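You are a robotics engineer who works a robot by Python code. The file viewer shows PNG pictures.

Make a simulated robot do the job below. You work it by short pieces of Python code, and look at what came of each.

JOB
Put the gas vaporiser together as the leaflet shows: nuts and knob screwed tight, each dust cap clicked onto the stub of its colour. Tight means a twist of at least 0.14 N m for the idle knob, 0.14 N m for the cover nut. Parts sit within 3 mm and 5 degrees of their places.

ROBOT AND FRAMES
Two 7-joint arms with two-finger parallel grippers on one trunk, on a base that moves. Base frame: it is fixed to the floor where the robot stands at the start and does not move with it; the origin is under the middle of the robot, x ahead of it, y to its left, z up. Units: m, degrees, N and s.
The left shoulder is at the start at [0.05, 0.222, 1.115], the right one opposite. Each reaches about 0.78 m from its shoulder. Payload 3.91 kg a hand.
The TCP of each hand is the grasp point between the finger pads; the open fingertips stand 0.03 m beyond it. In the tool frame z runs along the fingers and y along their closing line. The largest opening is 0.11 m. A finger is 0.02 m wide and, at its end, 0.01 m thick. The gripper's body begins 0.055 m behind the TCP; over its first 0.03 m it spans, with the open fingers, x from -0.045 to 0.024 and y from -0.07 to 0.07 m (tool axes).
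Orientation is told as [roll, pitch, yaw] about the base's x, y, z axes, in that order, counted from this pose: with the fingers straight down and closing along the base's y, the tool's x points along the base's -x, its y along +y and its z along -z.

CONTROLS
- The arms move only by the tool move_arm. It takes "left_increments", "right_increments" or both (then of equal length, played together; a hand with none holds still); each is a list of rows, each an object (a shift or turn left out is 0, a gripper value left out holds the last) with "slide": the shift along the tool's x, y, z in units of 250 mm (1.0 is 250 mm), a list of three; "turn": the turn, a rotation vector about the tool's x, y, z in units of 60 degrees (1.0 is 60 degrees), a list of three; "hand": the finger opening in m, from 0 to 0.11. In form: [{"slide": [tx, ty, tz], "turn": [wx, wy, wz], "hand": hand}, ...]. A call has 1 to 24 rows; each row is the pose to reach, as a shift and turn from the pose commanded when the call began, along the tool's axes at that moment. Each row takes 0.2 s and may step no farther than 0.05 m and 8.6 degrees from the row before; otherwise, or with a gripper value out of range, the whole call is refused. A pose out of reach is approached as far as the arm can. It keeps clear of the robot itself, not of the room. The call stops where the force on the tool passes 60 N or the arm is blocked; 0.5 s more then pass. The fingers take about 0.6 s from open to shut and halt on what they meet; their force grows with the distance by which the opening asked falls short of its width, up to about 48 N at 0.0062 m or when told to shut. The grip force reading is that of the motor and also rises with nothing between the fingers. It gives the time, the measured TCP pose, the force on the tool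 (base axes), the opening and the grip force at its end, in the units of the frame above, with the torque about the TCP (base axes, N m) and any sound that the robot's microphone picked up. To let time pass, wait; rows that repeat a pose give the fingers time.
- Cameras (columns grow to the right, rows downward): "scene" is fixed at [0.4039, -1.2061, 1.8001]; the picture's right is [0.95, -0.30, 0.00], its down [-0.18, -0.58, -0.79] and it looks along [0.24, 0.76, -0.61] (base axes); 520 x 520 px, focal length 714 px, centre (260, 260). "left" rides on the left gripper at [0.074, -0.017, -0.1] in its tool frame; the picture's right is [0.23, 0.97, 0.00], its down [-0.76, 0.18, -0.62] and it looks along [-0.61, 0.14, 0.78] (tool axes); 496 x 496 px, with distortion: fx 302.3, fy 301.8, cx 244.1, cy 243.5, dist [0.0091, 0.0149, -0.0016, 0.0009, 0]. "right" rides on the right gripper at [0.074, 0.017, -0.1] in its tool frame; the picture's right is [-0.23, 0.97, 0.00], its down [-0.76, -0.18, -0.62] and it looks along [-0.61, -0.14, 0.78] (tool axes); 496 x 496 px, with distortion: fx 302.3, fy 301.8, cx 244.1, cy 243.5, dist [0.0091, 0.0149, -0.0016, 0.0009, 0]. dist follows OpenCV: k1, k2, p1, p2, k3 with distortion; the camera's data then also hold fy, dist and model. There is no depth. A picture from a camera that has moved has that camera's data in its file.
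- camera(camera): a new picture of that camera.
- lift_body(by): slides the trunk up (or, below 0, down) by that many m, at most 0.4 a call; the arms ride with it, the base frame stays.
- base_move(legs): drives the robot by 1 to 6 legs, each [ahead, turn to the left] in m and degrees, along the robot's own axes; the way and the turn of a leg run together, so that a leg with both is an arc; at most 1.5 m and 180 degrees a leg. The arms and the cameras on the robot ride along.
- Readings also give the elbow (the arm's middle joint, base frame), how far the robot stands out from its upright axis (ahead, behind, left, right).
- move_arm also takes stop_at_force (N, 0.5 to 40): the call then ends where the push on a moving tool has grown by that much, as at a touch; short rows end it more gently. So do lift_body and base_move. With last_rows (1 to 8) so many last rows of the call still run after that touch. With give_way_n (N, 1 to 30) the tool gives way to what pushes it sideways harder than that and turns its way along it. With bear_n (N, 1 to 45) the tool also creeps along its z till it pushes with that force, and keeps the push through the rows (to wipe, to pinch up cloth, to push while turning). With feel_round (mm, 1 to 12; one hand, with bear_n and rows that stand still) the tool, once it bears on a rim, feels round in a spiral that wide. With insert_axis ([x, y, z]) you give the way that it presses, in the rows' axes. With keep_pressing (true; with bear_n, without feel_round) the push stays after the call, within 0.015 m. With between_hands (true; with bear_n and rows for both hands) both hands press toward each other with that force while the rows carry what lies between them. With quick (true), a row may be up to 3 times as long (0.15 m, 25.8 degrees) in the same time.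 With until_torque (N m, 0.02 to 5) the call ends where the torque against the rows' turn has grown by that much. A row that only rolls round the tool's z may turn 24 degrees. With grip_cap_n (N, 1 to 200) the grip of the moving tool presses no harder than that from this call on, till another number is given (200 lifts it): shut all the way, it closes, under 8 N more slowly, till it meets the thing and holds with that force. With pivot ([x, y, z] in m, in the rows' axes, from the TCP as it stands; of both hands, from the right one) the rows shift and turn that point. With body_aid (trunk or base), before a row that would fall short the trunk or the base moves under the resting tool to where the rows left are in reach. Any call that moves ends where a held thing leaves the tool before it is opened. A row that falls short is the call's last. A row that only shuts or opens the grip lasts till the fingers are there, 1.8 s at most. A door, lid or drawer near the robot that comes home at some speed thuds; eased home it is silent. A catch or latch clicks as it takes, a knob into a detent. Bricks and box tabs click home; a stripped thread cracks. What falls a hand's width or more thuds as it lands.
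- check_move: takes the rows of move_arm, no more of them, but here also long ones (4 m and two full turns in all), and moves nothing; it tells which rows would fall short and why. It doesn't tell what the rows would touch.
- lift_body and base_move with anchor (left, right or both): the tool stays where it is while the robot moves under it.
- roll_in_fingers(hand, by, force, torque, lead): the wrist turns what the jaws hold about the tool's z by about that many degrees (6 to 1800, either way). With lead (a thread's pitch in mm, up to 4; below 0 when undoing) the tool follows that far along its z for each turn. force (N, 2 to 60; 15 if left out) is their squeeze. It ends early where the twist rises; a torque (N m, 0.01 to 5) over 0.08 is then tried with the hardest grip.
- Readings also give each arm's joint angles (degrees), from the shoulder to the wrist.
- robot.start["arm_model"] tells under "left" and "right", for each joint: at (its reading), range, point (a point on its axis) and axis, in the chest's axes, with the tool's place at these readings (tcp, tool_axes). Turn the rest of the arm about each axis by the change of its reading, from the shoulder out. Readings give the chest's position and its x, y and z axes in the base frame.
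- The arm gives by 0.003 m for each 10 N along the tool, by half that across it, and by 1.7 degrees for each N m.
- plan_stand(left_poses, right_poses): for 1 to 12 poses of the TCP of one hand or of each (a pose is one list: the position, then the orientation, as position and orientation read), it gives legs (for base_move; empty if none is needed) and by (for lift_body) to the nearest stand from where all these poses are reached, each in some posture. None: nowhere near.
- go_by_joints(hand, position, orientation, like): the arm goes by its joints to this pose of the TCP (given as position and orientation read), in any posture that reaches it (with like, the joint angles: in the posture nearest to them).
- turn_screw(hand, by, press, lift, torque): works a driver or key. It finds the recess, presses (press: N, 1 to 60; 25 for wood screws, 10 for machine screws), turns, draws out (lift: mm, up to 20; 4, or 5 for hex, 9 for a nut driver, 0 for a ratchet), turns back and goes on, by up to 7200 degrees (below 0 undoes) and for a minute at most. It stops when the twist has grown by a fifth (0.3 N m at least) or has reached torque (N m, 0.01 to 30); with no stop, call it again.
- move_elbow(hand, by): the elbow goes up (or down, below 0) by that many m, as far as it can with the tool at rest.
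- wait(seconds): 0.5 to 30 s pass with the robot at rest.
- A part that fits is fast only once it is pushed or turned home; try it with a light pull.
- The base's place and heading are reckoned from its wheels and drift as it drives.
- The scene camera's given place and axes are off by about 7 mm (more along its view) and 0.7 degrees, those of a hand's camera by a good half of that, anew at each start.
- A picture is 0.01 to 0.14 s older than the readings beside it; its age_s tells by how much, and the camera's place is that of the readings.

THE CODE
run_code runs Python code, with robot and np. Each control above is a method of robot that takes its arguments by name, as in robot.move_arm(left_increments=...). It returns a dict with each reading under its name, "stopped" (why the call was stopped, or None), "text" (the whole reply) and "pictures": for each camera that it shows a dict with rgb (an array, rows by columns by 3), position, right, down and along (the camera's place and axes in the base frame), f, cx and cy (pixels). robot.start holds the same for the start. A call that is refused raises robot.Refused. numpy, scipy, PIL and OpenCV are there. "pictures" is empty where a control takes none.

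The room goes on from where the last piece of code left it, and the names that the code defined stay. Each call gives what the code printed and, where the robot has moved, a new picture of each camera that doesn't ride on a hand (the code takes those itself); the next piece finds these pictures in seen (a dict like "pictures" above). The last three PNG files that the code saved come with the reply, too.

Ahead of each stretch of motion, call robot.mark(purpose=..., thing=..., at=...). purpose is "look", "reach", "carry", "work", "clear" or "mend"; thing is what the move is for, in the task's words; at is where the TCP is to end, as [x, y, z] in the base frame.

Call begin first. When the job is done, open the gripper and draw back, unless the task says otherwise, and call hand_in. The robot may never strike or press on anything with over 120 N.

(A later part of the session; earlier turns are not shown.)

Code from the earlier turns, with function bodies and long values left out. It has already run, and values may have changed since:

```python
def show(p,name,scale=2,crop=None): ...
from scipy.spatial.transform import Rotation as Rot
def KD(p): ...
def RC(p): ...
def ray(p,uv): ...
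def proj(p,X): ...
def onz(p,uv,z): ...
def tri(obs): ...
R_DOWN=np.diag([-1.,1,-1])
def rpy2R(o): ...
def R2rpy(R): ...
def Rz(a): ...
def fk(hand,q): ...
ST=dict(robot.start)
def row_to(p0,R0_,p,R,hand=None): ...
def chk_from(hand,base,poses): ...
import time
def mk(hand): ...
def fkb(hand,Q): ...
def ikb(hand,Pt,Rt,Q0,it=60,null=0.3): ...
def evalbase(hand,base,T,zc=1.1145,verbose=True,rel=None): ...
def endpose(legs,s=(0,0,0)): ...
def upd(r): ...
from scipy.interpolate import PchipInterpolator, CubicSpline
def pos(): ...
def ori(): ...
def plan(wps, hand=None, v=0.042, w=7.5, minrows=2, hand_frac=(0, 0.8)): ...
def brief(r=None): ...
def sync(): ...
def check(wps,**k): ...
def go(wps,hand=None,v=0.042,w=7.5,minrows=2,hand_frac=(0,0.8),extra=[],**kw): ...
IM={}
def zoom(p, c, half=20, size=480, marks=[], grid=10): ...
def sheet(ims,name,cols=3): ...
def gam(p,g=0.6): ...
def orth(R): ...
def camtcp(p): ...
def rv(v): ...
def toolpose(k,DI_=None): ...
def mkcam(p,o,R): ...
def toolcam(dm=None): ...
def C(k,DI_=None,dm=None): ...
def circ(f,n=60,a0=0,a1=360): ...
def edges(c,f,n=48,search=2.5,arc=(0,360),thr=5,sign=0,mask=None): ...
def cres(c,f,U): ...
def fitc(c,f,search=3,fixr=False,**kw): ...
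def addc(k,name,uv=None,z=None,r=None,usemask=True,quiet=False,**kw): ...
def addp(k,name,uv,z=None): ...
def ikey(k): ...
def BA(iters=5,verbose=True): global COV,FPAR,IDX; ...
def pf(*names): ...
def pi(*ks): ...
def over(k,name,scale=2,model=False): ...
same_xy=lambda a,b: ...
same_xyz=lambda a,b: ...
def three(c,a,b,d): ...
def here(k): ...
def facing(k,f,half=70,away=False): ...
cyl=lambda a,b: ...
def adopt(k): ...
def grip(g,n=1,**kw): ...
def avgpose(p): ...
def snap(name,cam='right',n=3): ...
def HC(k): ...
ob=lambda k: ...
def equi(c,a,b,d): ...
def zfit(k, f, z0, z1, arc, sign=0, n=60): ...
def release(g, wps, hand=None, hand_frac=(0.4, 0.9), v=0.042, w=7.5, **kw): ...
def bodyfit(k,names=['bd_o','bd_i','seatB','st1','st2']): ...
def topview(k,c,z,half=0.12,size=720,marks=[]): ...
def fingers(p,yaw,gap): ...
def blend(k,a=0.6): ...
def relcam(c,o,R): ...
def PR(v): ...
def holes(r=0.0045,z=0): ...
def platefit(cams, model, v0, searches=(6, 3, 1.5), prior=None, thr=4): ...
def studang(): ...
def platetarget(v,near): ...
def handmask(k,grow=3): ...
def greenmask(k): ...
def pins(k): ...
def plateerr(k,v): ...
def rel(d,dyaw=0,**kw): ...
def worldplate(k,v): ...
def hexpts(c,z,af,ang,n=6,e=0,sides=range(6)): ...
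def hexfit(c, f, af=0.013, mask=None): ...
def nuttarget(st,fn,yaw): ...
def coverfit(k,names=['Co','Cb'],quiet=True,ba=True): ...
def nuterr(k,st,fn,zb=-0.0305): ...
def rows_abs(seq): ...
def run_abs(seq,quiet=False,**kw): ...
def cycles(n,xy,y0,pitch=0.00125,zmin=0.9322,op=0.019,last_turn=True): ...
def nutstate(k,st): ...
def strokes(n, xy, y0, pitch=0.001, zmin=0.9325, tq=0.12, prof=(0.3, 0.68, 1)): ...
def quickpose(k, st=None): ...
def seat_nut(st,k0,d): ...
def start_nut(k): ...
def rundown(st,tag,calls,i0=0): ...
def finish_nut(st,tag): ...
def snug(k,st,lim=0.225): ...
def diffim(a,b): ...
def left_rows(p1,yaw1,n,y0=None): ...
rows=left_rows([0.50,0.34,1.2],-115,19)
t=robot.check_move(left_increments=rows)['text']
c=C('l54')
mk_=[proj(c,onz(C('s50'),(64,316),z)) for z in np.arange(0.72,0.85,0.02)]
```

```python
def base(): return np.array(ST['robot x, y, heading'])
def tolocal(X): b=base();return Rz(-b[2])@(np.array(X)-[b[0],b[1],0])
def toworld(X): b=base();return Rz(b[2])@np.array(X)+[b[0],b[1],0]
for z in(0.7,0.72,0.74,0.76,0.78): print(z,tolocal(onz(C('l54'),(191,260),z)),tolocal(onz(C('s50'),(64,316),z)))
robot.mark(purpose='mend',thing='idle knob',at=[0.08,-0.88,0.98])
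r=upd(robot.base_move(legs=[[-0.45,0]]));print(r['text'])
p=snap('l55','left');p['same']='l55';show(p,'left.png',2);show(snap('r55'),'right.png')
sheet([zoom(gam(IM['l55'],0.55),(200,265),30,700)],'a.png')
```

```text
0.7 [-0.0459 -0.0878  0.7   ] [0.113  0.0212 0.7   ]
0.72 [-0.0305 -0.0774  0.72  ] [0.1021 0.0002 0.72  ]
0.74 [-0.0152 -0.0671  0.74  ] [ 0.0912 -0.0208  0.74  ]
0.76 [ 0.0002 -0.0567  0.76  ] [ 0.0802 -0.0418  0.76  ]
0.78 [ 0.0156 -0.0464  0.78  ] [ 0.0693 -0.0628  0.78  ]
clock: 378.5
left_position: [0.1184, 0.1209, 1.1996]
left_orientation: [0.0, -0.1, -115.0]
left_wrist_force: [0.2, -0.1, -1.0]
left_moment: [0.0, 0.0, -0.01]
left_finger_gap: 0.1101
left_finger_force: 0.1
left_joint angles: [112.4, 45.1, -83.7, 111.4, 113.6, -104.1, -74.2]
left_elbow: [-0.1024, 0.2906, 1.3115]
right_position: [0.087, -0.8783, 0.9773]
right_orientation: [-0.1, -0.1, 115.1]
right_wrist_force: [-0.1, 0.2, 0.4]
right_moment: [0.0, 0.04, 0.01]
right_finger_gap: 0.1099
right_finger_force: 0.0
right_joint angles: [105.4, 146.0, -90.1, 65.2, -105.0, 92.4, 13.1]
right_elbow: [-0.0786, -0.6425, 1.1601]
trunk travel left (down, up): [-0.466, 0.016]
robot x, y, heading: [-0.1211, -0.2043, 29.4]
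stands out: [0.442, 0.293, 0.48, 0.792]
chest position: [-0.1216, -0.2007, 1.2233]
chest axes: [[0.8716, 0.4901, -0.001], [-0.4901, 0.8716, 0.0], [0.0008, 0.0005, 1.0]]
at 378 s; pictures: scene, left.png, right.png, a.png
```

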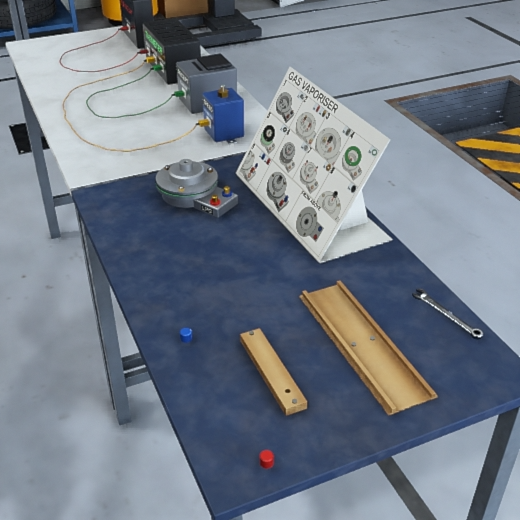

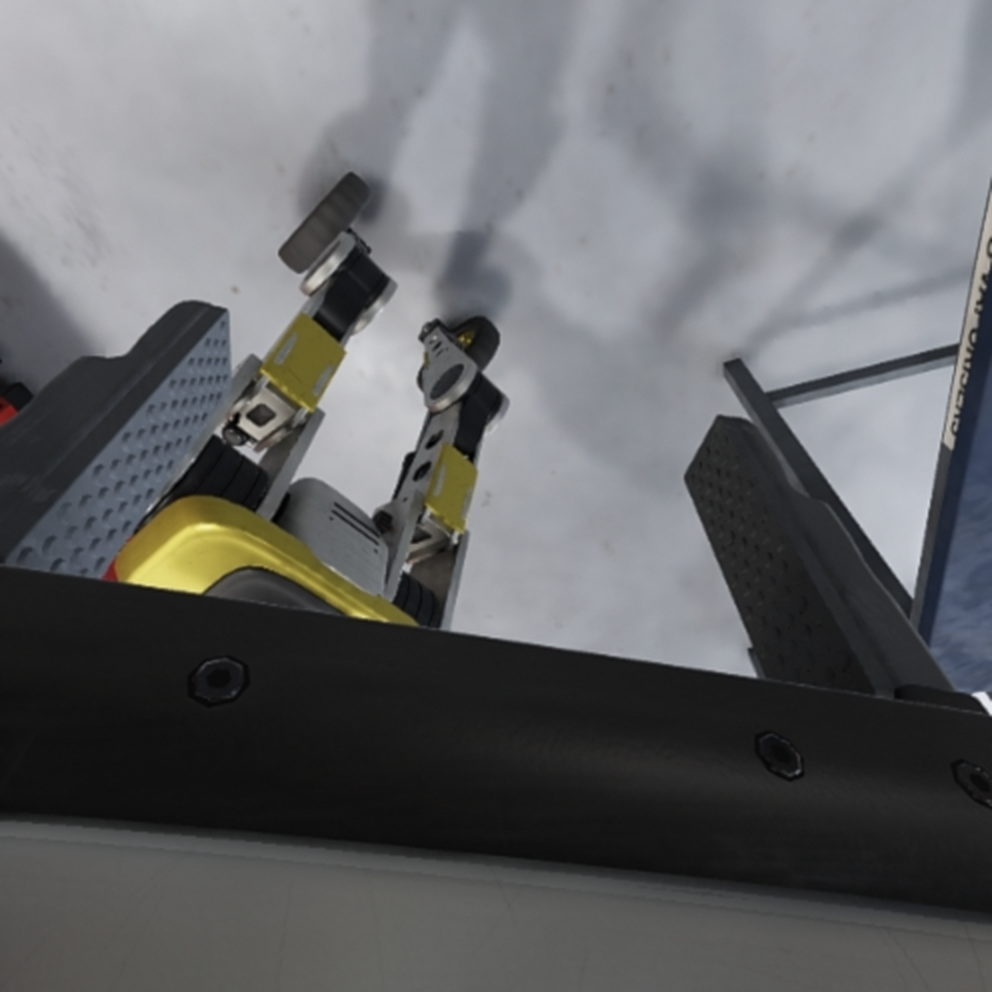

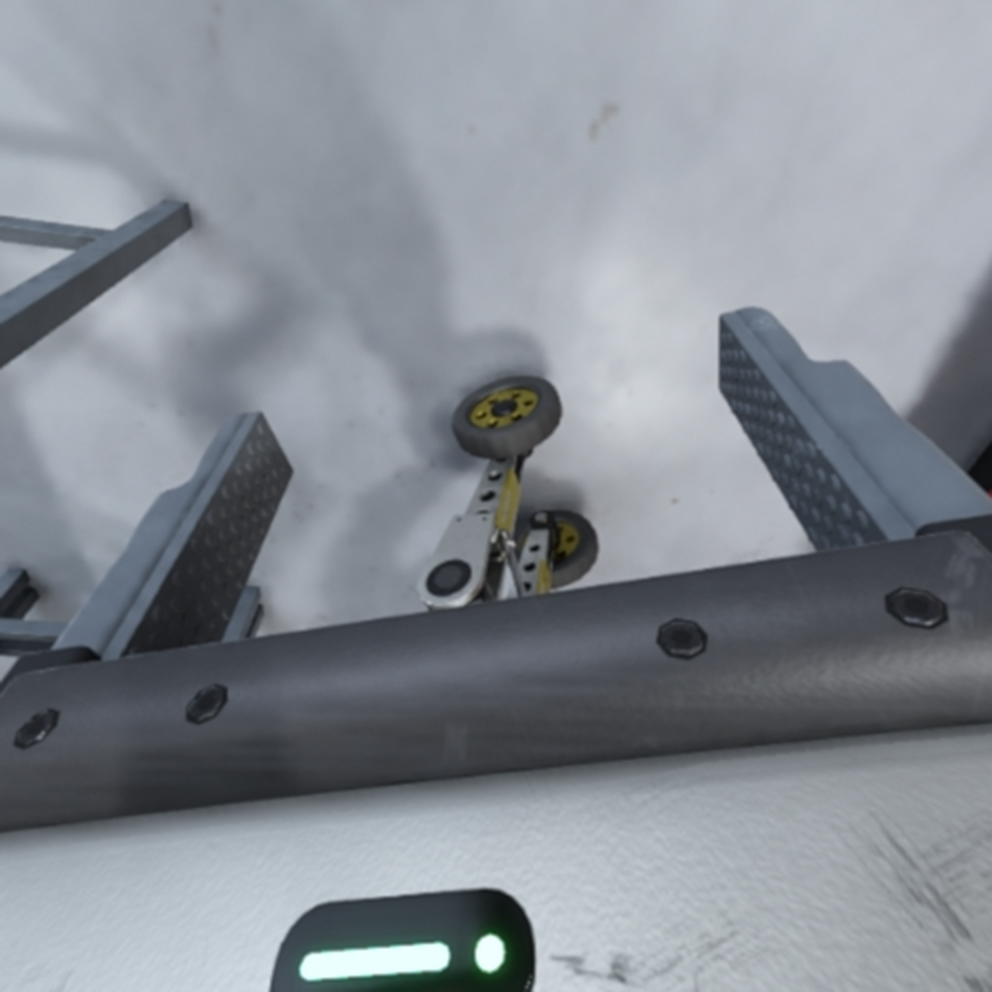

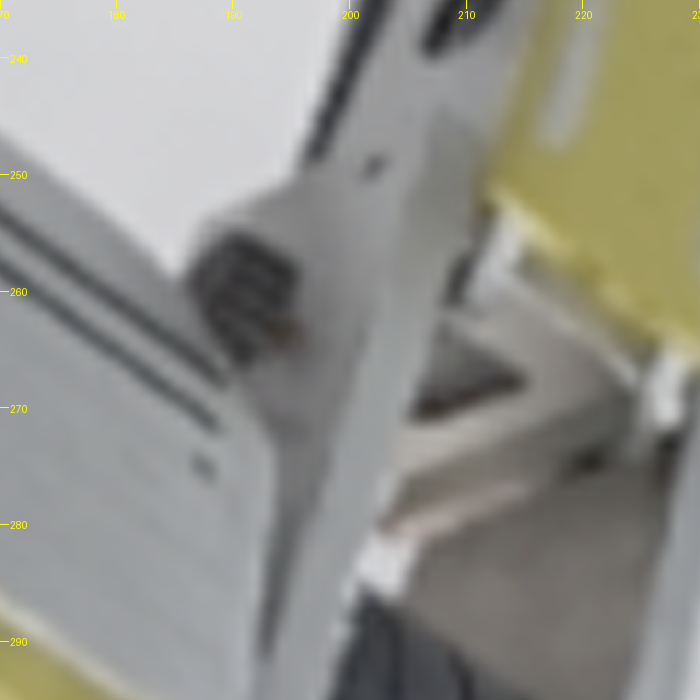

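```python
from scipy.spatial.transform import Slerp
def Rloc(az,el,roll):
    # fingers point along azimuth az (robot frame), el degrees from straight down; roll about the tool's z
    return Rz(base()[2]+az)@Rot.from_euler('y',-el,degrees=True).as_matrix()@R_DOWN@Rz(roll)
CM={}
def cur(hand): return CM.get(hand) or (np.array(ST[hand+'_position']),rpy2R(ST[hand+'_orientation']))
def planR(hand,wps,v=0.04,w=7.5,g=None,minrows=2,ease=0.4):
    p0,R0_=cur(hand);Ps=np.array([p0]+[a for a,b in wps]);Rs=Rot.from_matrix([R0_]+[b for a,b in wps])
    seg=np.maximum(np.linalg.norm(np.diff(Ps,axis=0),axis=1)/v,np.degrees((Rs[:-1].inv()*Rs[1:]).magnitude())/w)+1e-6
    s=np.r_[0,np.cumsum(seg)];fp=PchipInterpolator(s,Ps,axis=0);fr=Slerp(s,Rs)
    ss=np.linspace(0,s[-1],500);RR=fr(ss)
    L=np.r_[0,np.cumsum(np.maximum(np.linalg.norm(np.diff(fp(ss),axis=0),axis=1)/v,np.degrees((RR[:-1].inv()*RR[1:]).magnitude())/w)+1e-9)]
    n=minrows
    while True:
        i=np.arange(n);sp=np.minimum(1,np.minimum(i+1,n-i)*ease)
        if sp.sum()>=L[-1]: break
        n+=1
    u=np.interp(np.cumsum(sp)/sp.sum()*L[-1],L,ss).clip(0,s[-1])
    return [(fp(a),fr(a).as_matrix()) for a in u]
def checkR(hand,wps,**k):
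    ps=planR(hand,wps,**k);p0,R0_=cur(hand);n=len(ps)
    if n>24: ps=[ps[int(i)] for i in np.linspace(0,n-1,24)]
    return '%d '%n+robot.check_move(**{hand+'_increments':[row_to(p0,R0_,p,R) for p,R in ps]})['text']
def briefH(hand,r=None):
    print('t',ST['clock'],'local',tolocal(ST[hand+'_position']),'pos',ST[hand+'_position'],ST[hand+'_orientation'],'F',ST[hand+'_wrist_force'],'gap',ST[hand+'_finger_gap'],ST[hand+'_finger_force'],'q',ST[hand+'_joint angles'],'chest',ST['chest position'])
    if r: print('  ',r['stopped'],[l for l in r['text'].split('\n') if l.split(':')[0] not in robot.start])
def goR(hand,wps,g=None,extra=[],v=0.04,w=7.5,force=False,**kw):
    t=checkR(hand,wps,v=v,w=w)
    if 'every row' not in t and not force: print('NOT MOVED',t);return None
    ps=planR(hand,wps,v=v,w=w);nc=-(-(len(ps)+len(extra))//24);per=-(-len(ps)//nc)
    for c in range(nc):
        part=ps[c*per:(c+1)*per];p0,R0_=cur(hand);rows=[row_to(p0,R0_,p,R,g) for p,R in part]
        if c==nc-1: rows+=[row_to(p0,R0_,*part[-1],h) for h in extra]
        r=upd(robot.move_arm(**{hand+'_increments':rows},**kw));CM[hand]=part[-1]
        if r['stopped'] or 'out of reach' in r['text']: CM.pop(hand);break
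    briefH(hand,r);return r
K0=np.array([0.0,-0.057,0.76])
look=(toworld([0.26,0.04,0.94]),Rloc(-160,40,0))
print(checkR('left',[look]))
for az in(-170,-155):
  for el in(50,70):
    for roll in(0,90,-90):
        R_=Rloc(az,el,roll);a=R_[:,2]
        print(az,el,roll,checkR('left',[look,(toworld(K0)-a*0.15,R_),(toworld(K0)-a*0.025,R_)])[:260])
```

```text
10 every row is in reach
-170 50 0 18 left hand would fall short: row 14, 15, 16, 17, 18 (row 14: the arm would meet the robot's body; short by 0.041 m and 3.0 degrees; no clear posture reaches the last pose from here; it does with the base -0.2 m ahead and 0.0 to the left; with body_aid the ro
-170 50 90 26 left hand would fall short: row 18, 19, 20, 21, 22, 23, 24 (row 18: the arm would meet the robot's body; short by 0.003 m and 2.0 degrees; no clear posture reaches the last pose from here; it does with the base -0.1 m ahead and 0.0 to the left and the trunk
-170 50 -90 24 left hand would fall short: row 17, 18, 19, 20, 21, 22, 23, 24 (row 17: the arm would meet the robot's body; short by 0.008 m and 4.0 degrees; no clear posture reaches the last pose from here; it does with the base -0.1 m ahead and 0.0 to the left and the t
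-170 70 0 18 left hand would fall short: row 14, 15, 16, 17, 18 (row 14: the arm would meet the robot's body; short by 0.013 m and 2.0 degrees; no clear posture reaches the last pose from here; it does with the base -0.2 m ahead and 0.0 to the left and the trunk moved b
-170 70 90 26 left hand would fall short: row 19, 20, 21, 22, 23, 24 (row 19: joint 7 at its end (1 is at the shoulder); short by 0.015 m and 7.0 degrees; no clear posture reaches the last pose from here; it does with the base -0.1 m ahead and 0.0 to the left and the tru
-170 70 -90 25 left hand would fall short: row 20, 21, 22, 23, 24 (row 20: the arm would meet the robot's body; short by 0.006 m and 2.0 degrees; no clear posture reaches the last pose from here; it does with the base -0.1 m ahead and 0.0 to the left and the trunk moved b
-155 50 0 18 left hand would fall short: row 13, 14, 15, 16, 17, 18 (row 13: the arm would meet the robot's body; short by 0.025 m and 1.0 degrees; no clear posture reaches the last pose from here; it does with the base -0.2 m ahead and 0.0 to the left; with body_aid th
-155 50 90 25 left hand would fall short: row 19, 20, 21, 22, 23, 24 (row 19: the arm would meet the robot's body; short by 0.018 m and 8.0 degrees; no clear posture reaches the last pose from here; it does with the base -0.1 m ahead and 0.0 to the left and the trunk mov
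-155 50 -90 26 left hand would fall short: row 17, 18, 19, 20, 21, 22, 23, 24 (row 17: the arm would meet the robot's body; short by 0.007 m and 4.0 degrees; no clear posture reaches the last pose from here; it does with the base -0.1 m ahead and 0.0 to the left and the t
-155 70 0 18 left hand would fall short: row 14, 15, 16, 17, 18 (row 14: the arm would meet the robot's body; short by 0.041 m and 6.0 degrees; no clear posture reaches the last pose from here; it does with the base -0.2 m ahead and 0.0 to the left and the trunk moved b
-155 70 90 25 left hand would fall short: row 19, 20, 21, 22, 23, 24 (row 19: joint 7 at its end (1 is at the shoulder); short by 0.005 m and 2.0 degrees; no clear posture reaches the last pose from here; it does with the base -0.1 m ahead and 0.0 to the left and the tru
-155 70 -90 26 left hand would fall short: row 20, 21, 22, 23, 24 (row 20: the arm would meet the robot's body; short by 0.02 m and 8.0 degrees; no clear posture reaches the last pose from here; it does with the base -0.1 m ahead and 0.0 to the left and the trunk moved by
at 378 s; pictures: scene
```

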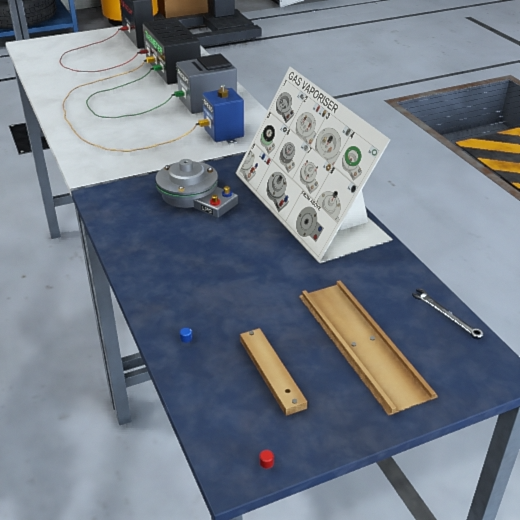

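```python
robot.mark(purpose='mend',thing='idle knob',at=[0.118,0.121,0.95])
r=upd(robot.lift_body(by=-0.25));briefH('left',r)
time.sleep(2)
p=snap('l56','left');p['same']='l56';show(p,'left.png',2);show(snap('r56'),'right.png')
```

```text
t 381.3 local [0.3658 0.1651 1.1805] pos [0.1162, 0.1212, 1.1805] [0.2, -0.2, -115.0] F [-0.6, -0.4, 0.9] gap 0.1101 0.1 q [112.1, 45.2, -83.6, 111.7, 113.3, -103.9, -74.2] chest [-0.1237, -0.2019, 1.2051]
   the arm was blocked (trunk on something outside, right, 0.77 m up); the commanded pose is now the measured one ['the trunk leant on something, up to 73 N', 'hardest press of base, trunk or arm so far: 127 N', 'stops so far: 1']
at 383 s; hardest press of base, trunk or arm so far: 127 N; pictures: scene, left.png, right.png
```

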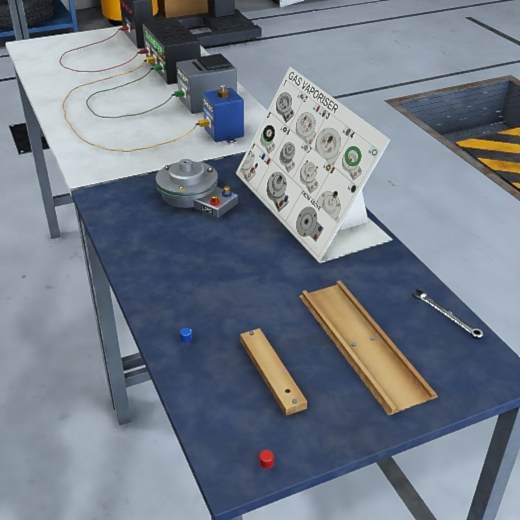

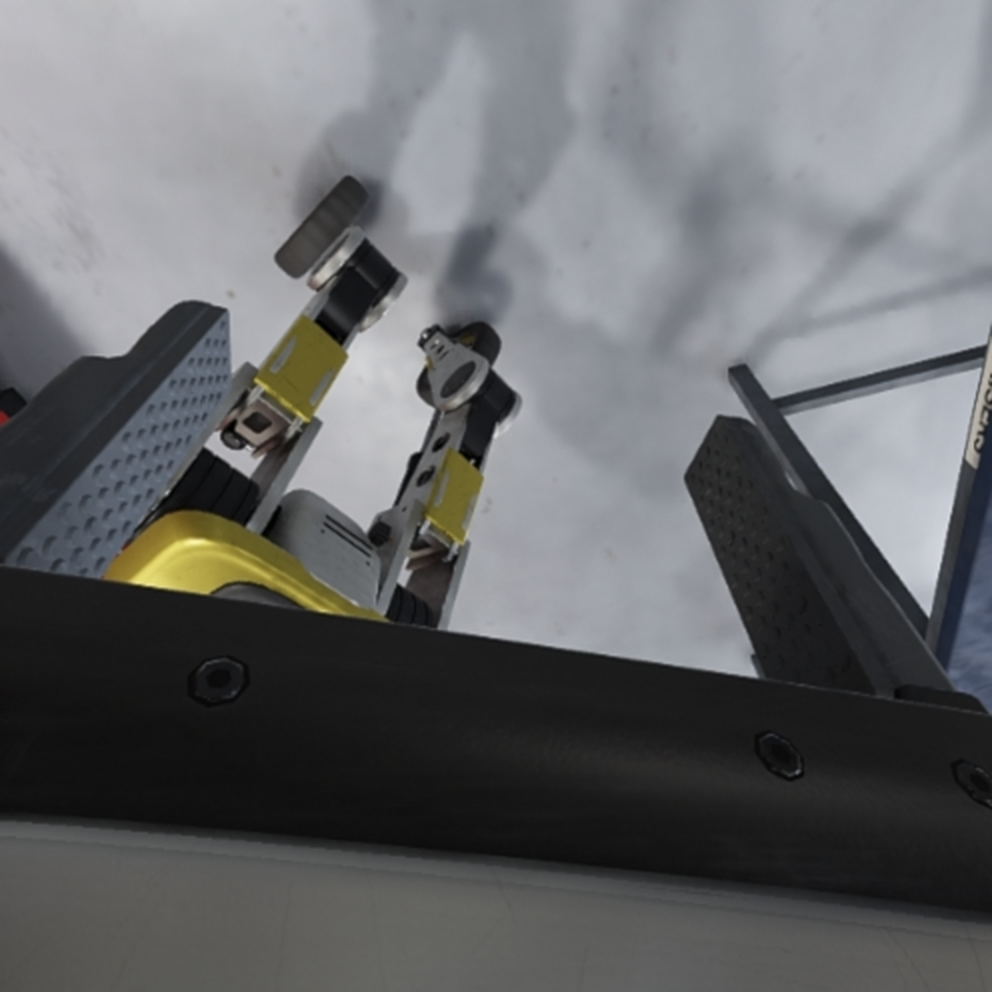

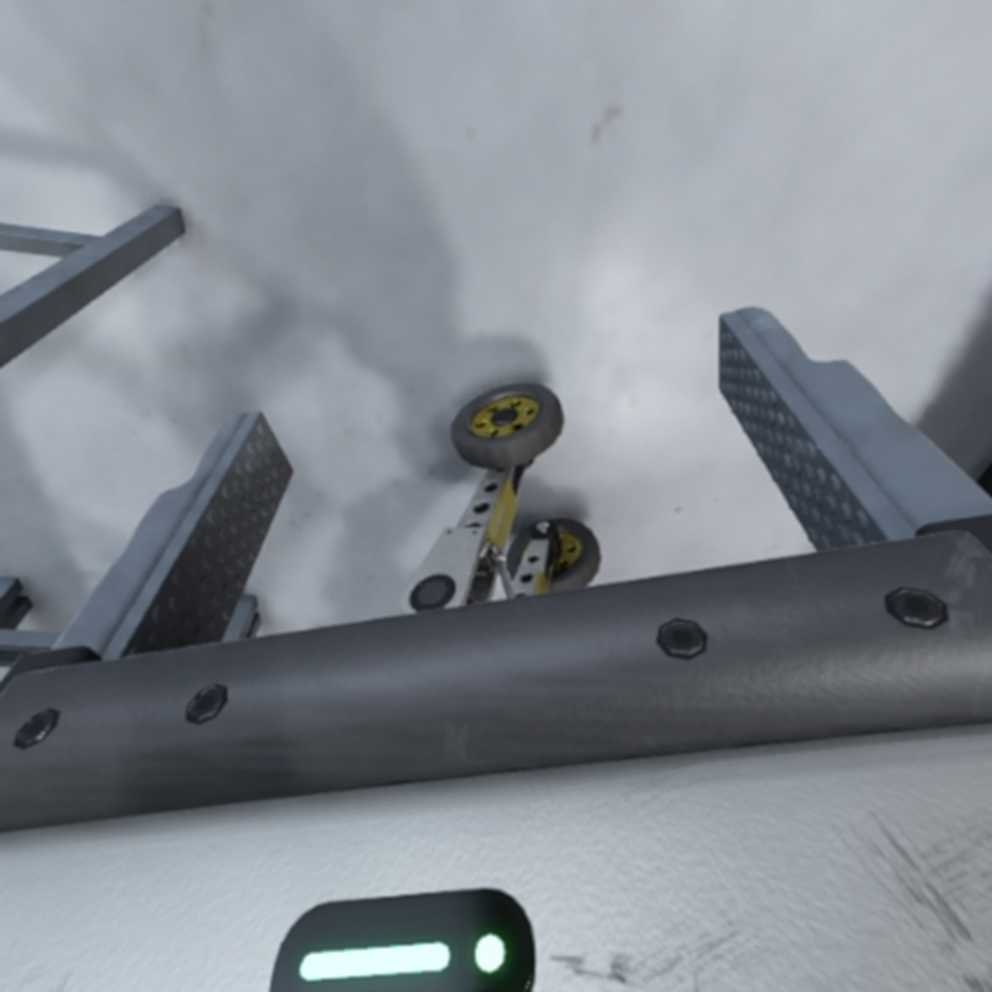

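```python
robot.mark(purpose='mend',thing='idle knob',at=[0.118,0.121,1.2])
r=upd(robot.lift_body(by=0.018,stop_at_force=10));briefH('left',r);print(ST['trunk travel left (down, up)'])
time.sleep(1)
p=snap('l57','left');p['same']='l57'
sheet([zoom(gam(IM[k],0.55),(198,265),30,600) for k in['l55','l56','l57']],'a.png')
```

```text
t 385.0 local [0.3669 0.1645 1.1876] pos [0.1175, 0.1212, 1.1876] [0.1, -0.3, -115.0] F [0.5, -0.1, -0.1] gap 0.1101 0.1 q [111.9, 45.3, -84.2, 112.0, 113.0, -103.4, -74.2] chest [-0.1227, -0.2019, 1.2175]
   None ['the trunk leant on something, up to 75 N', 'hardest press of base, trunk or arm so far: 146 N', 'stops so far: 1']
[-0.461, 0.022]
at 385 s; hardest press of base, trunk or arm so far: 146 N; pictures: scene, a.png
```

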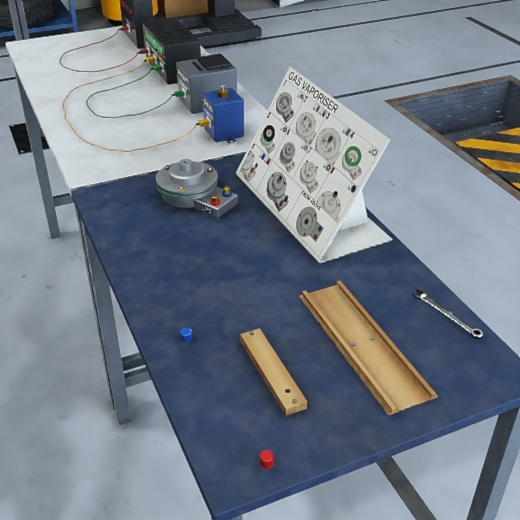

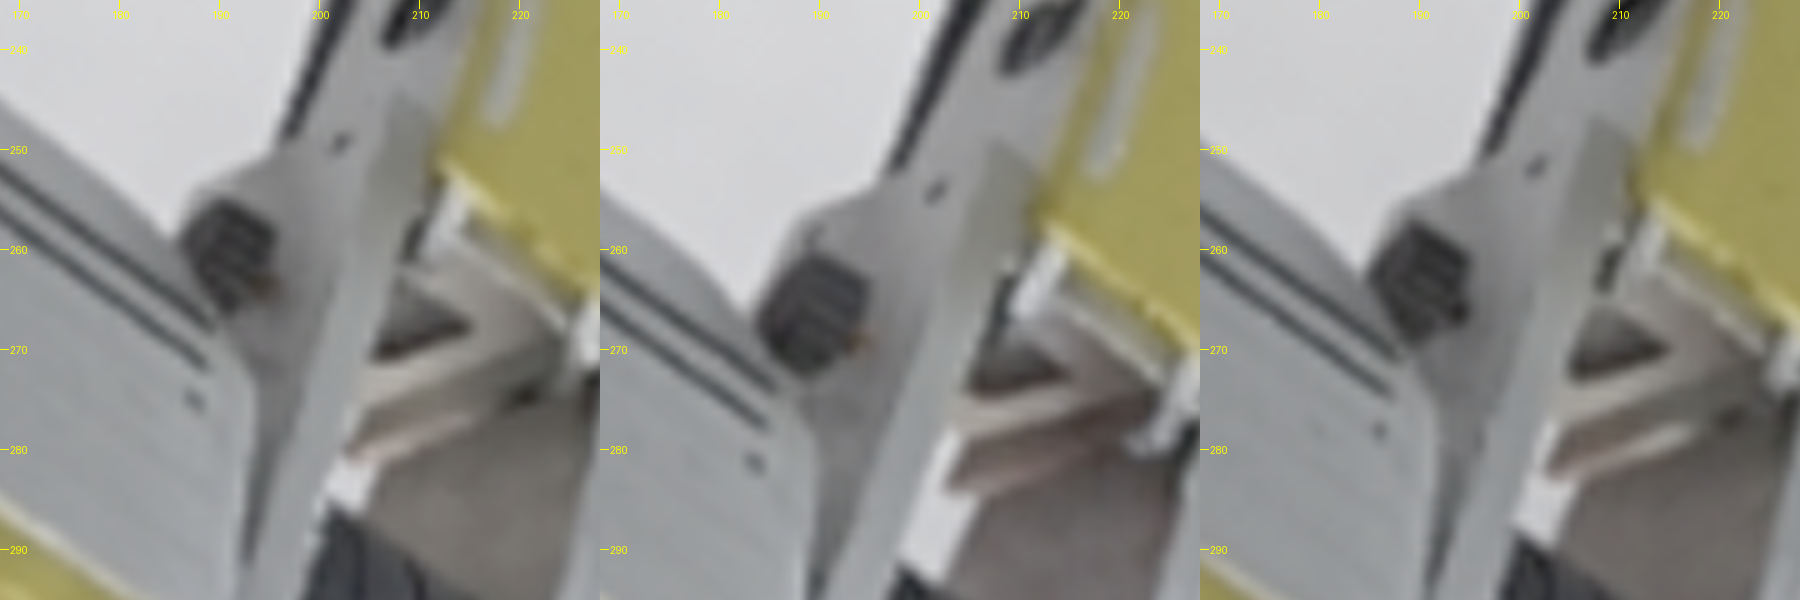

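```python
CM.clear()
look=(toworld([0.25,0.04,0.88]),Rloc(-160,45,0))
robot.mark(purpose='look',thing='idle knob',at=list(look[0]))
r=goR('left',[look],v=0.03,w=6)
p=snap('l58','left');p['same']='l58';show(gam(p,0.7),'left.png',2.5)
```

```text
t 388.3 local [0.2482 0.0406 0.8789] pos [0.0749, -0.045, 0.8789] [0.0, -45.0, -130.8] F [0.6, -0.5, 0.1] gap 0.1101 0.0 q [64.4, 28.8, -98.3, 99.3, 110.5, -75.0, -97.4] chest [-0.1223, -0.2021, 1.2196]
   None ["left joints allow a turn about the tool's z of: [70.0, -300.0]", 'hardest press of base, trunk or arm so far: 146 N', 'stops so far: 1']
at 388 s; hardest press of base, trunk or arm so far: 146 N; pictures: scene, left.png
```

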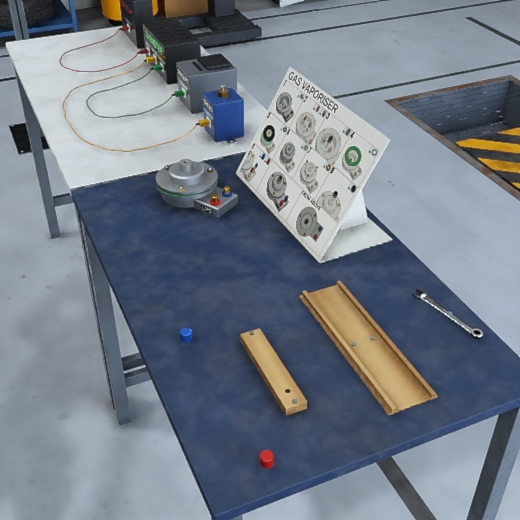

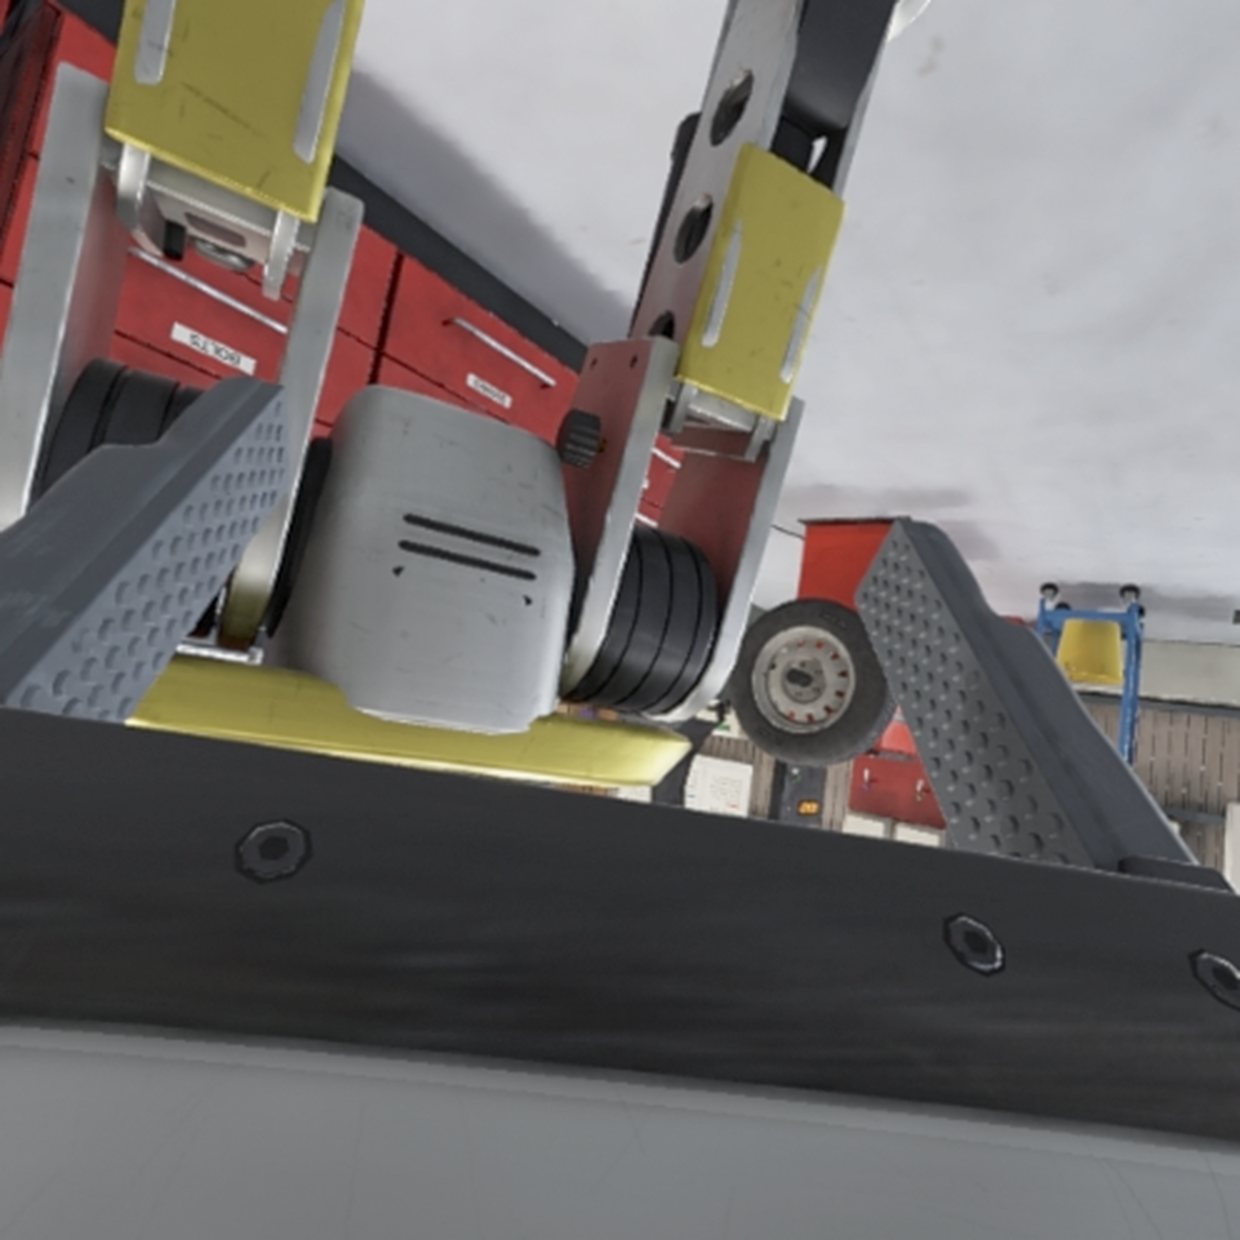

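```python
def LC(k):
    p=IM[k];b=p.setdefault('base',base().copy());return relcam(p,np.array([b[0],b[1],0]),Rz(b[2]))
a,b=LC('l57'),LC('l58')
for n,u,v in[('knob',(189.7,263),(231,175)),('screw R',(185.8,278),(210.5,240)),('slot R end',(187.3,271.3),(215,220.5)),('plate screw',(201.7,251.7),(252.7,143.7)),('plate corner',(207.5,247),(262.5,134.5)),('yellow corner',(211.5,254),(270.5,150.5))]:
    print(n,tri([(a,u),(b,v)]))
sheet([zoom(gam(IM['l58'],0.5),(233,178),30,900).rotate(180),zoom(gam(IM['l58'],0.6),(220,200),110,900,grid=0).rotate(180)],'a.png')
print(b['position'])
```

```text
knob (array([ 0.0036, -0.0536,  0.7623]), [array([0.5, 0.3]), array([-1. , -0.5])])
screw R (array([ 0.0423, -0.0259,  0.8575]), [array([0.6, 0.3]), array([-1. , -0.4])])
slot R end (array([ 0.0387, -0.0285,  0.8338]), [array([0.6, 0.3]), array([-1.1, -0.5])])
plate screw (array([ 0.0187, -0.0706,  0.7175]), [array([0.3, 0.2]), array([-0.6, -0.3])])
plate corner (array([ 0.0348, -0.074 ,  0.7091]), [array([0.4, 0.2]), array([-0.7, -0.3])])
yellow corner (array([ 0.0381, -0.0872,  0.7269]), [array([0.5, 0.2]), array([-1. , -0.4])])
[0.3595 0.0988 0.8968]
at 388 s; hardest press of base, trunk or arm so far: 146 N; pictures: a.png
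```

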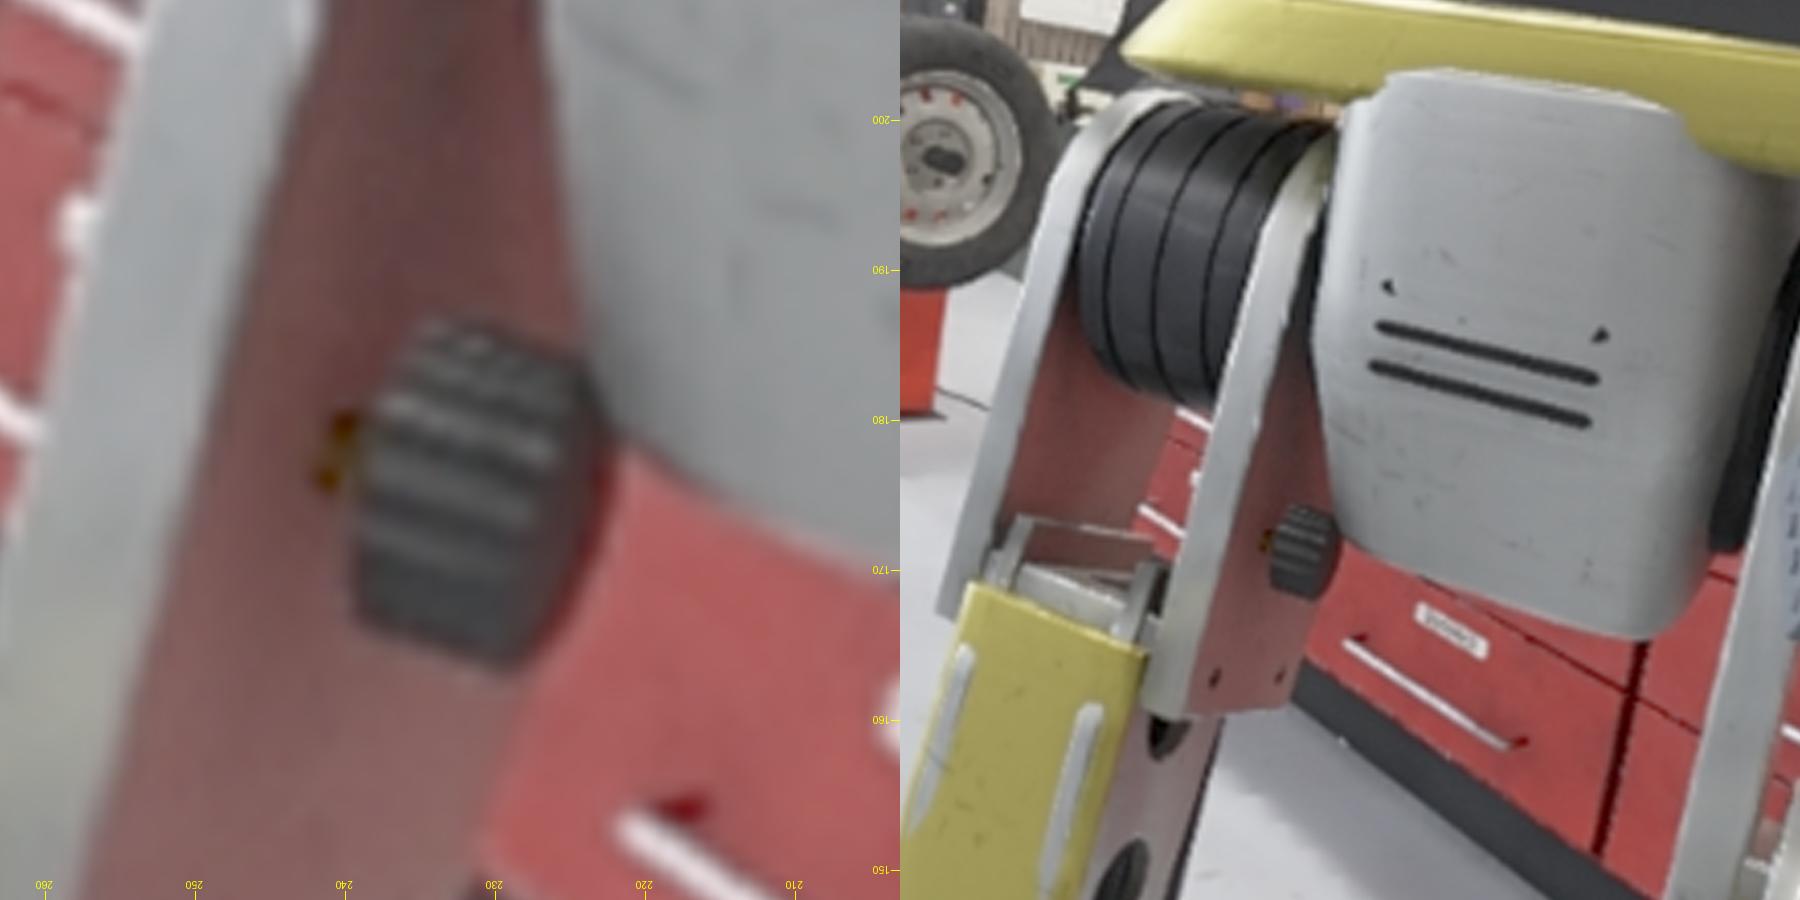

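```python
K0=np.array([0.0036,-0.054,0.7623])
def okpose(hand,p,R,g=0.0):
    p0,R0_=cur(hand);t=robot.check_move(**{hand+'_increments':[row_to(p0,R0_,p,R,g)]})['text']
    return ('every row' in t) or ('another posture' in t),t
t0=time.time();RES=[]
for el in(75,100,125,150):
    for roll in(0,90,180,-90):
        if time.time()-t0>100: break
        R_=Rloc(-170,el,roll);a=R_[:,2];out=[]
        for dist in(0.0,0.04,0.08,0.12):
            ok,t=okpose('left',toworld(K0+[0,0.012,0])-a*(0.0435+dist),R_)
            if ok: break
        print(el,roll,dist if ok else None,round(time.time()-t0))
print(t)
```

```text
75 0 0.12 1
75 90 None 3
75 180 0.12 5
75 -90 None 6
100 0 None 7
100 90 None 9
100 180 None 12
100 -90 None 14
125 0 None 15
125 90 None 17
125 180 None 19
125 -90 None 21
150 0 None 23
150 90 None 25
150 180 None 27
150 -90 None 29
left hand would fall short: row 1 (row 1: the arm would meet the robot's body; short by 0.194 m and 80.0 degrees; no clear posture reaches the last pose from here; with body_aid the robot looks for a place from which the rows are in reach)
at 388 s; hardest press of base, trunk or arm so far: 146 N; pictures: scene
```

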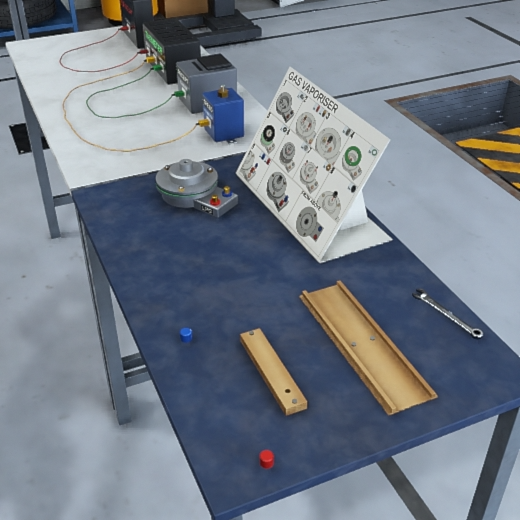

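```python
t0=time.time()
for az in(180,160,-160):
  for el in(15,30,45,60):
    out=[]
    for roll in(0,180):
        R_=Rloc(az,el,roll);s=-R_[:,0] if roll==0 else R_[:,0]
        for L_ in(0.10,0.12,0.14,0.16,0.19):
            ok,t=okpose('right',toworld(K0)-s*(0.0135+L_)-R_[:,2]*0.027,R_,0.01)
            if ok: break
        out.append(L_ if ok else None)
    print(az,el,out,round(time.time()-t0))
sheet([topview(k,(1.075,-0.305),0.852,0.12,700) for k in['s51','r1']],'a.png')
```

```text
180 15 [0.16, 0.16] 6
180 30 [0.19, 0.19] 14
180 45 [None, None] 22
180 60 [None, None] 31
160 15 [0.19, 0.19] 39
160 30 [None, None] 48
160 45 [None, None] 57
160 60 [None, None] 66
-160 15 [None, None] 72
-160 30 [None, None] 82
-160 45 [None, None] 91
-160 60 [None, None] 99
at 388 s; hardest press of base, trunk or arm so far: 146 N; pictures: scene, a.png
```

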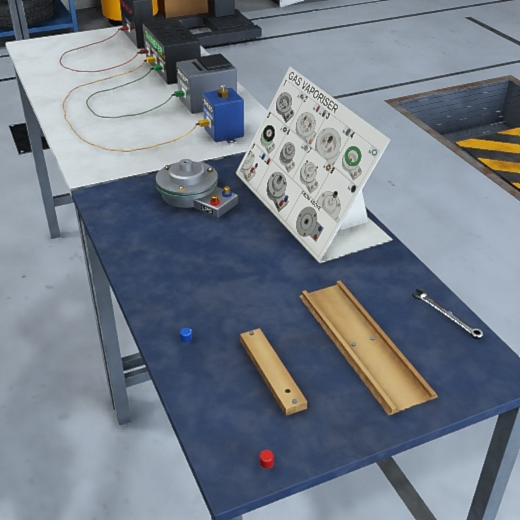

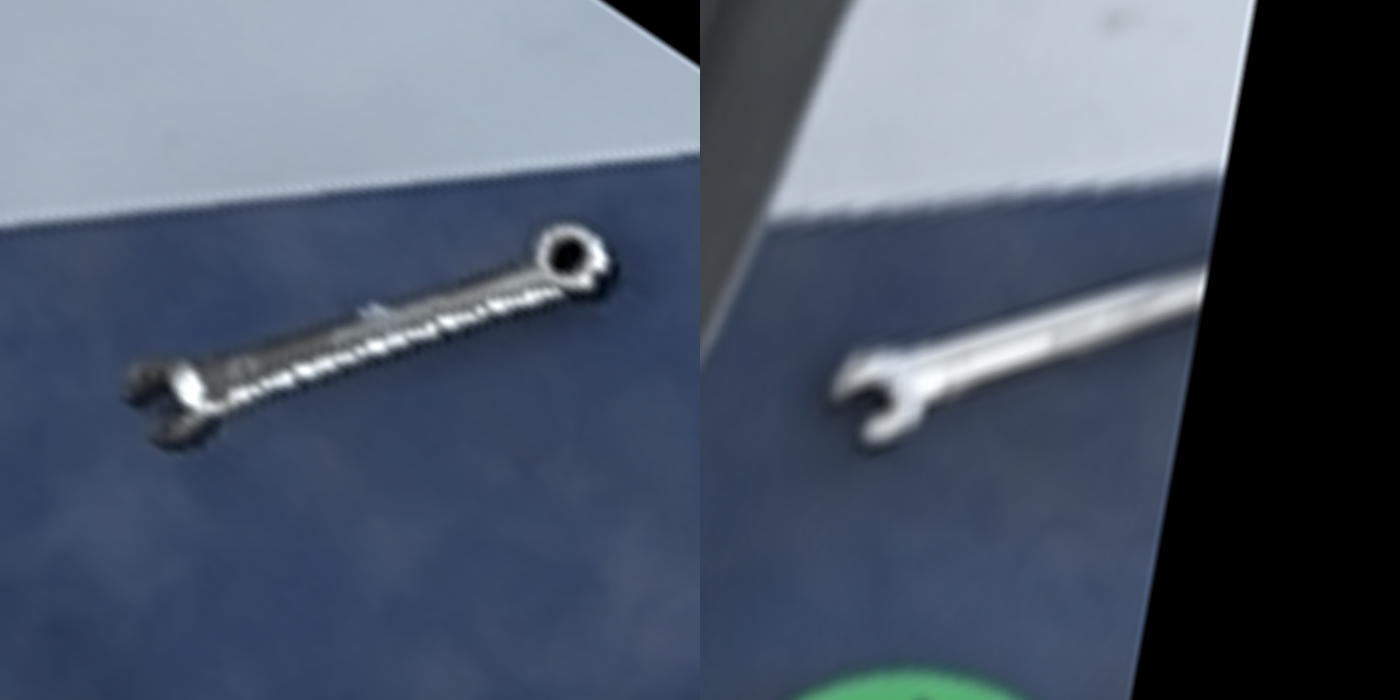

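```python
def minx(hand,y,z,el,roll,az=180):
    R_=Rloc(az,el,roll);p0,R0_=cur(hand);xs=np.r_[0.26,np.arange(0.22,-0.005,-0.01)]
    t=robot.check_move(**{hand+'_increments':[row_to(p0,R0_,toworld([x,y,z])-R_[:,2]*0.03,R_,0.0) for x in xs]})['text']
    if 'every row' in t: return 0.0
    import re;i=int(re.search(r'row (\d+)',t).group(1));why=re.search(r': ([^;]*);',t[t.index('('):]).group(1)
    return (round(float(xs[i-2]),2) if i>1 else None,why[:7] if 'body' not in why else '')
print('open',[minx('left',0,0.78,el,0) for el in(0,30,60,75)])
robot.mark(purpose='mend',thing='idle knob',at=list(ST['left_position']))
r=upd(robot.move_arm(left_increments=[{'hand':0.0}]));briefH('left',r)
for z in(0.70,0.74,0.78,0.82):
    print(z,[(el,minx('left',0,z,el,0)) for el in(0,30,60,75,90)])
    print('   roll',[(el,ro,minx('left',0,z,el,ro)) for el in(60,85) for ro in(-90,-179)])
```

```text
open [(0.15, ''), (0.11, ''), (0.11, ''), (None, 'the arm')]
t 389.2 local [0.2483 0.0406 0.8789] pos [0.075, -0.0449, 0.8789] [-0.2, -44.7, -130.7] F [0.6, 0.1, 0.0] gap 0.0 36.0 q [64.5, 28.8, -98.4, 99.5, 110.2, -74.9, -97.0] chest [-0.1223, -0.2021, 1.2196]
   None ['left_mean force: [-0.28, 0.03, -0.1]', 'right_mean force: [0.15, -0.23, -0.04]', "left joints allow a turn about the tool's z of: [70.0, -300.0]", 'hardest press of base, trunk or arm so far: 146 N', 'stops so far: 1']
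0.7 [(0, (0.17, '')), (30, (0.17, '')), (60, (None, 'the arm')), (75, (None, 'the arm')), (90, (None, 'the arm'))]
   roll [(60, -90, (None, 'the arm')), (60, -179, (None, '')), (85, -90, (None, 'the arm')), (85, -179, (None, 'the arm'))]
0.74 [(0, (0.17, '')), (30, (0.17, '')), (60, (0.16, '')), (75, (None, 'the arm')), (90, (None, 'the arm'))]
   roll [(60, -90, (0.16, '')), (60, -179, (0.16, '')), (85, -90, (None, 'joint 6')), (85, -179, (None, 'joint 6'))]
0.78 [(0, (0.15, '')), (30, (0.11, '')), (60, (0.11, '')), (75, (None, 'the arm')), (90, (None, 'joint 6'))]
   roll [(60, -90, (0.11, '')), (60, -179, (0.11, '')), (85, -90, (None, 'joint 6')), (85, -179, (None, 'joint 6'))]
0.82 [(0, (0.15, '')), (30, (0.11, '')), (60, (0.11, '')), (75, (0.1, '')), (90, (None, 'joint 6'))]
   roll [(60, -90, (0.11, '')), (60, -179, (0.11, '')), (85, -90, (None, 'joint 3')), (85, -179, (None, 'joint 3'))]
at 389 s; hardest press of base, trunk or arm so far: 146 N; pictures: scene
```

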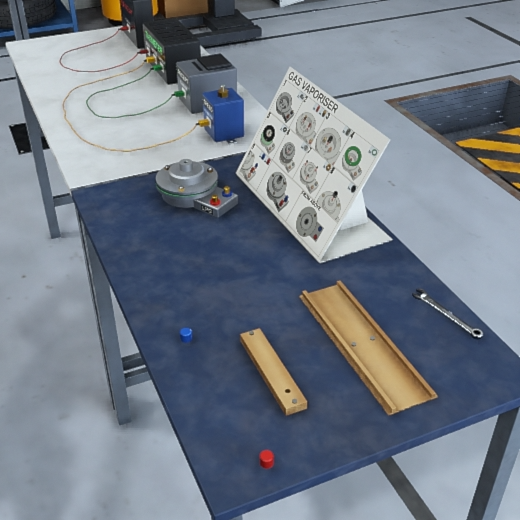

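```python
R_=Rloc(180,58,0);look=(toworld([0.13,-0.055,0.795])-R_[:,2]*0.03,R_)
robot.mark(purpose='look',thing='idle knob',at=list(look[0]))
r=goR('left',[look],v=0.025,w=5,g=0.05)
p=snap('l59','left');p['same']='l59';c=LC('l59');print(c['position'],proj(c,K0))
sheet([zoom(gam(p,0.5),proj(c,K0),35,900).rotate(180),zoom(gam(p,0.6),proj(c,K0),150,900,grid=0).rotate(180)],'a.png')
```

```text
t 391.2 local [ 0.1562 -0.0551  0.8091] pos [0.0417, -0.1735, 0.8091] [0.2, -57.9, -151.0] F [0.4, -0.8, 0.1] gap 0.0498 0.0 q [51.3, 0.3, -104.7, 73.2, 112.9, -82.3, -111.4] chest [-0.1223, -0.2021, 1.2198]
   None ["left joints allow a turn about the tool's z of: [60.0, -300.0]", 'hardest press of base, trunk or arm so far: 146 N', 'stops so far: 1']
[ 0.279  -0.0376  0.8003] [233.6947 166.7894]
at 391 s; hardest press of base, trunk or arm so far: 146 N; pictures: scene, a.png
```

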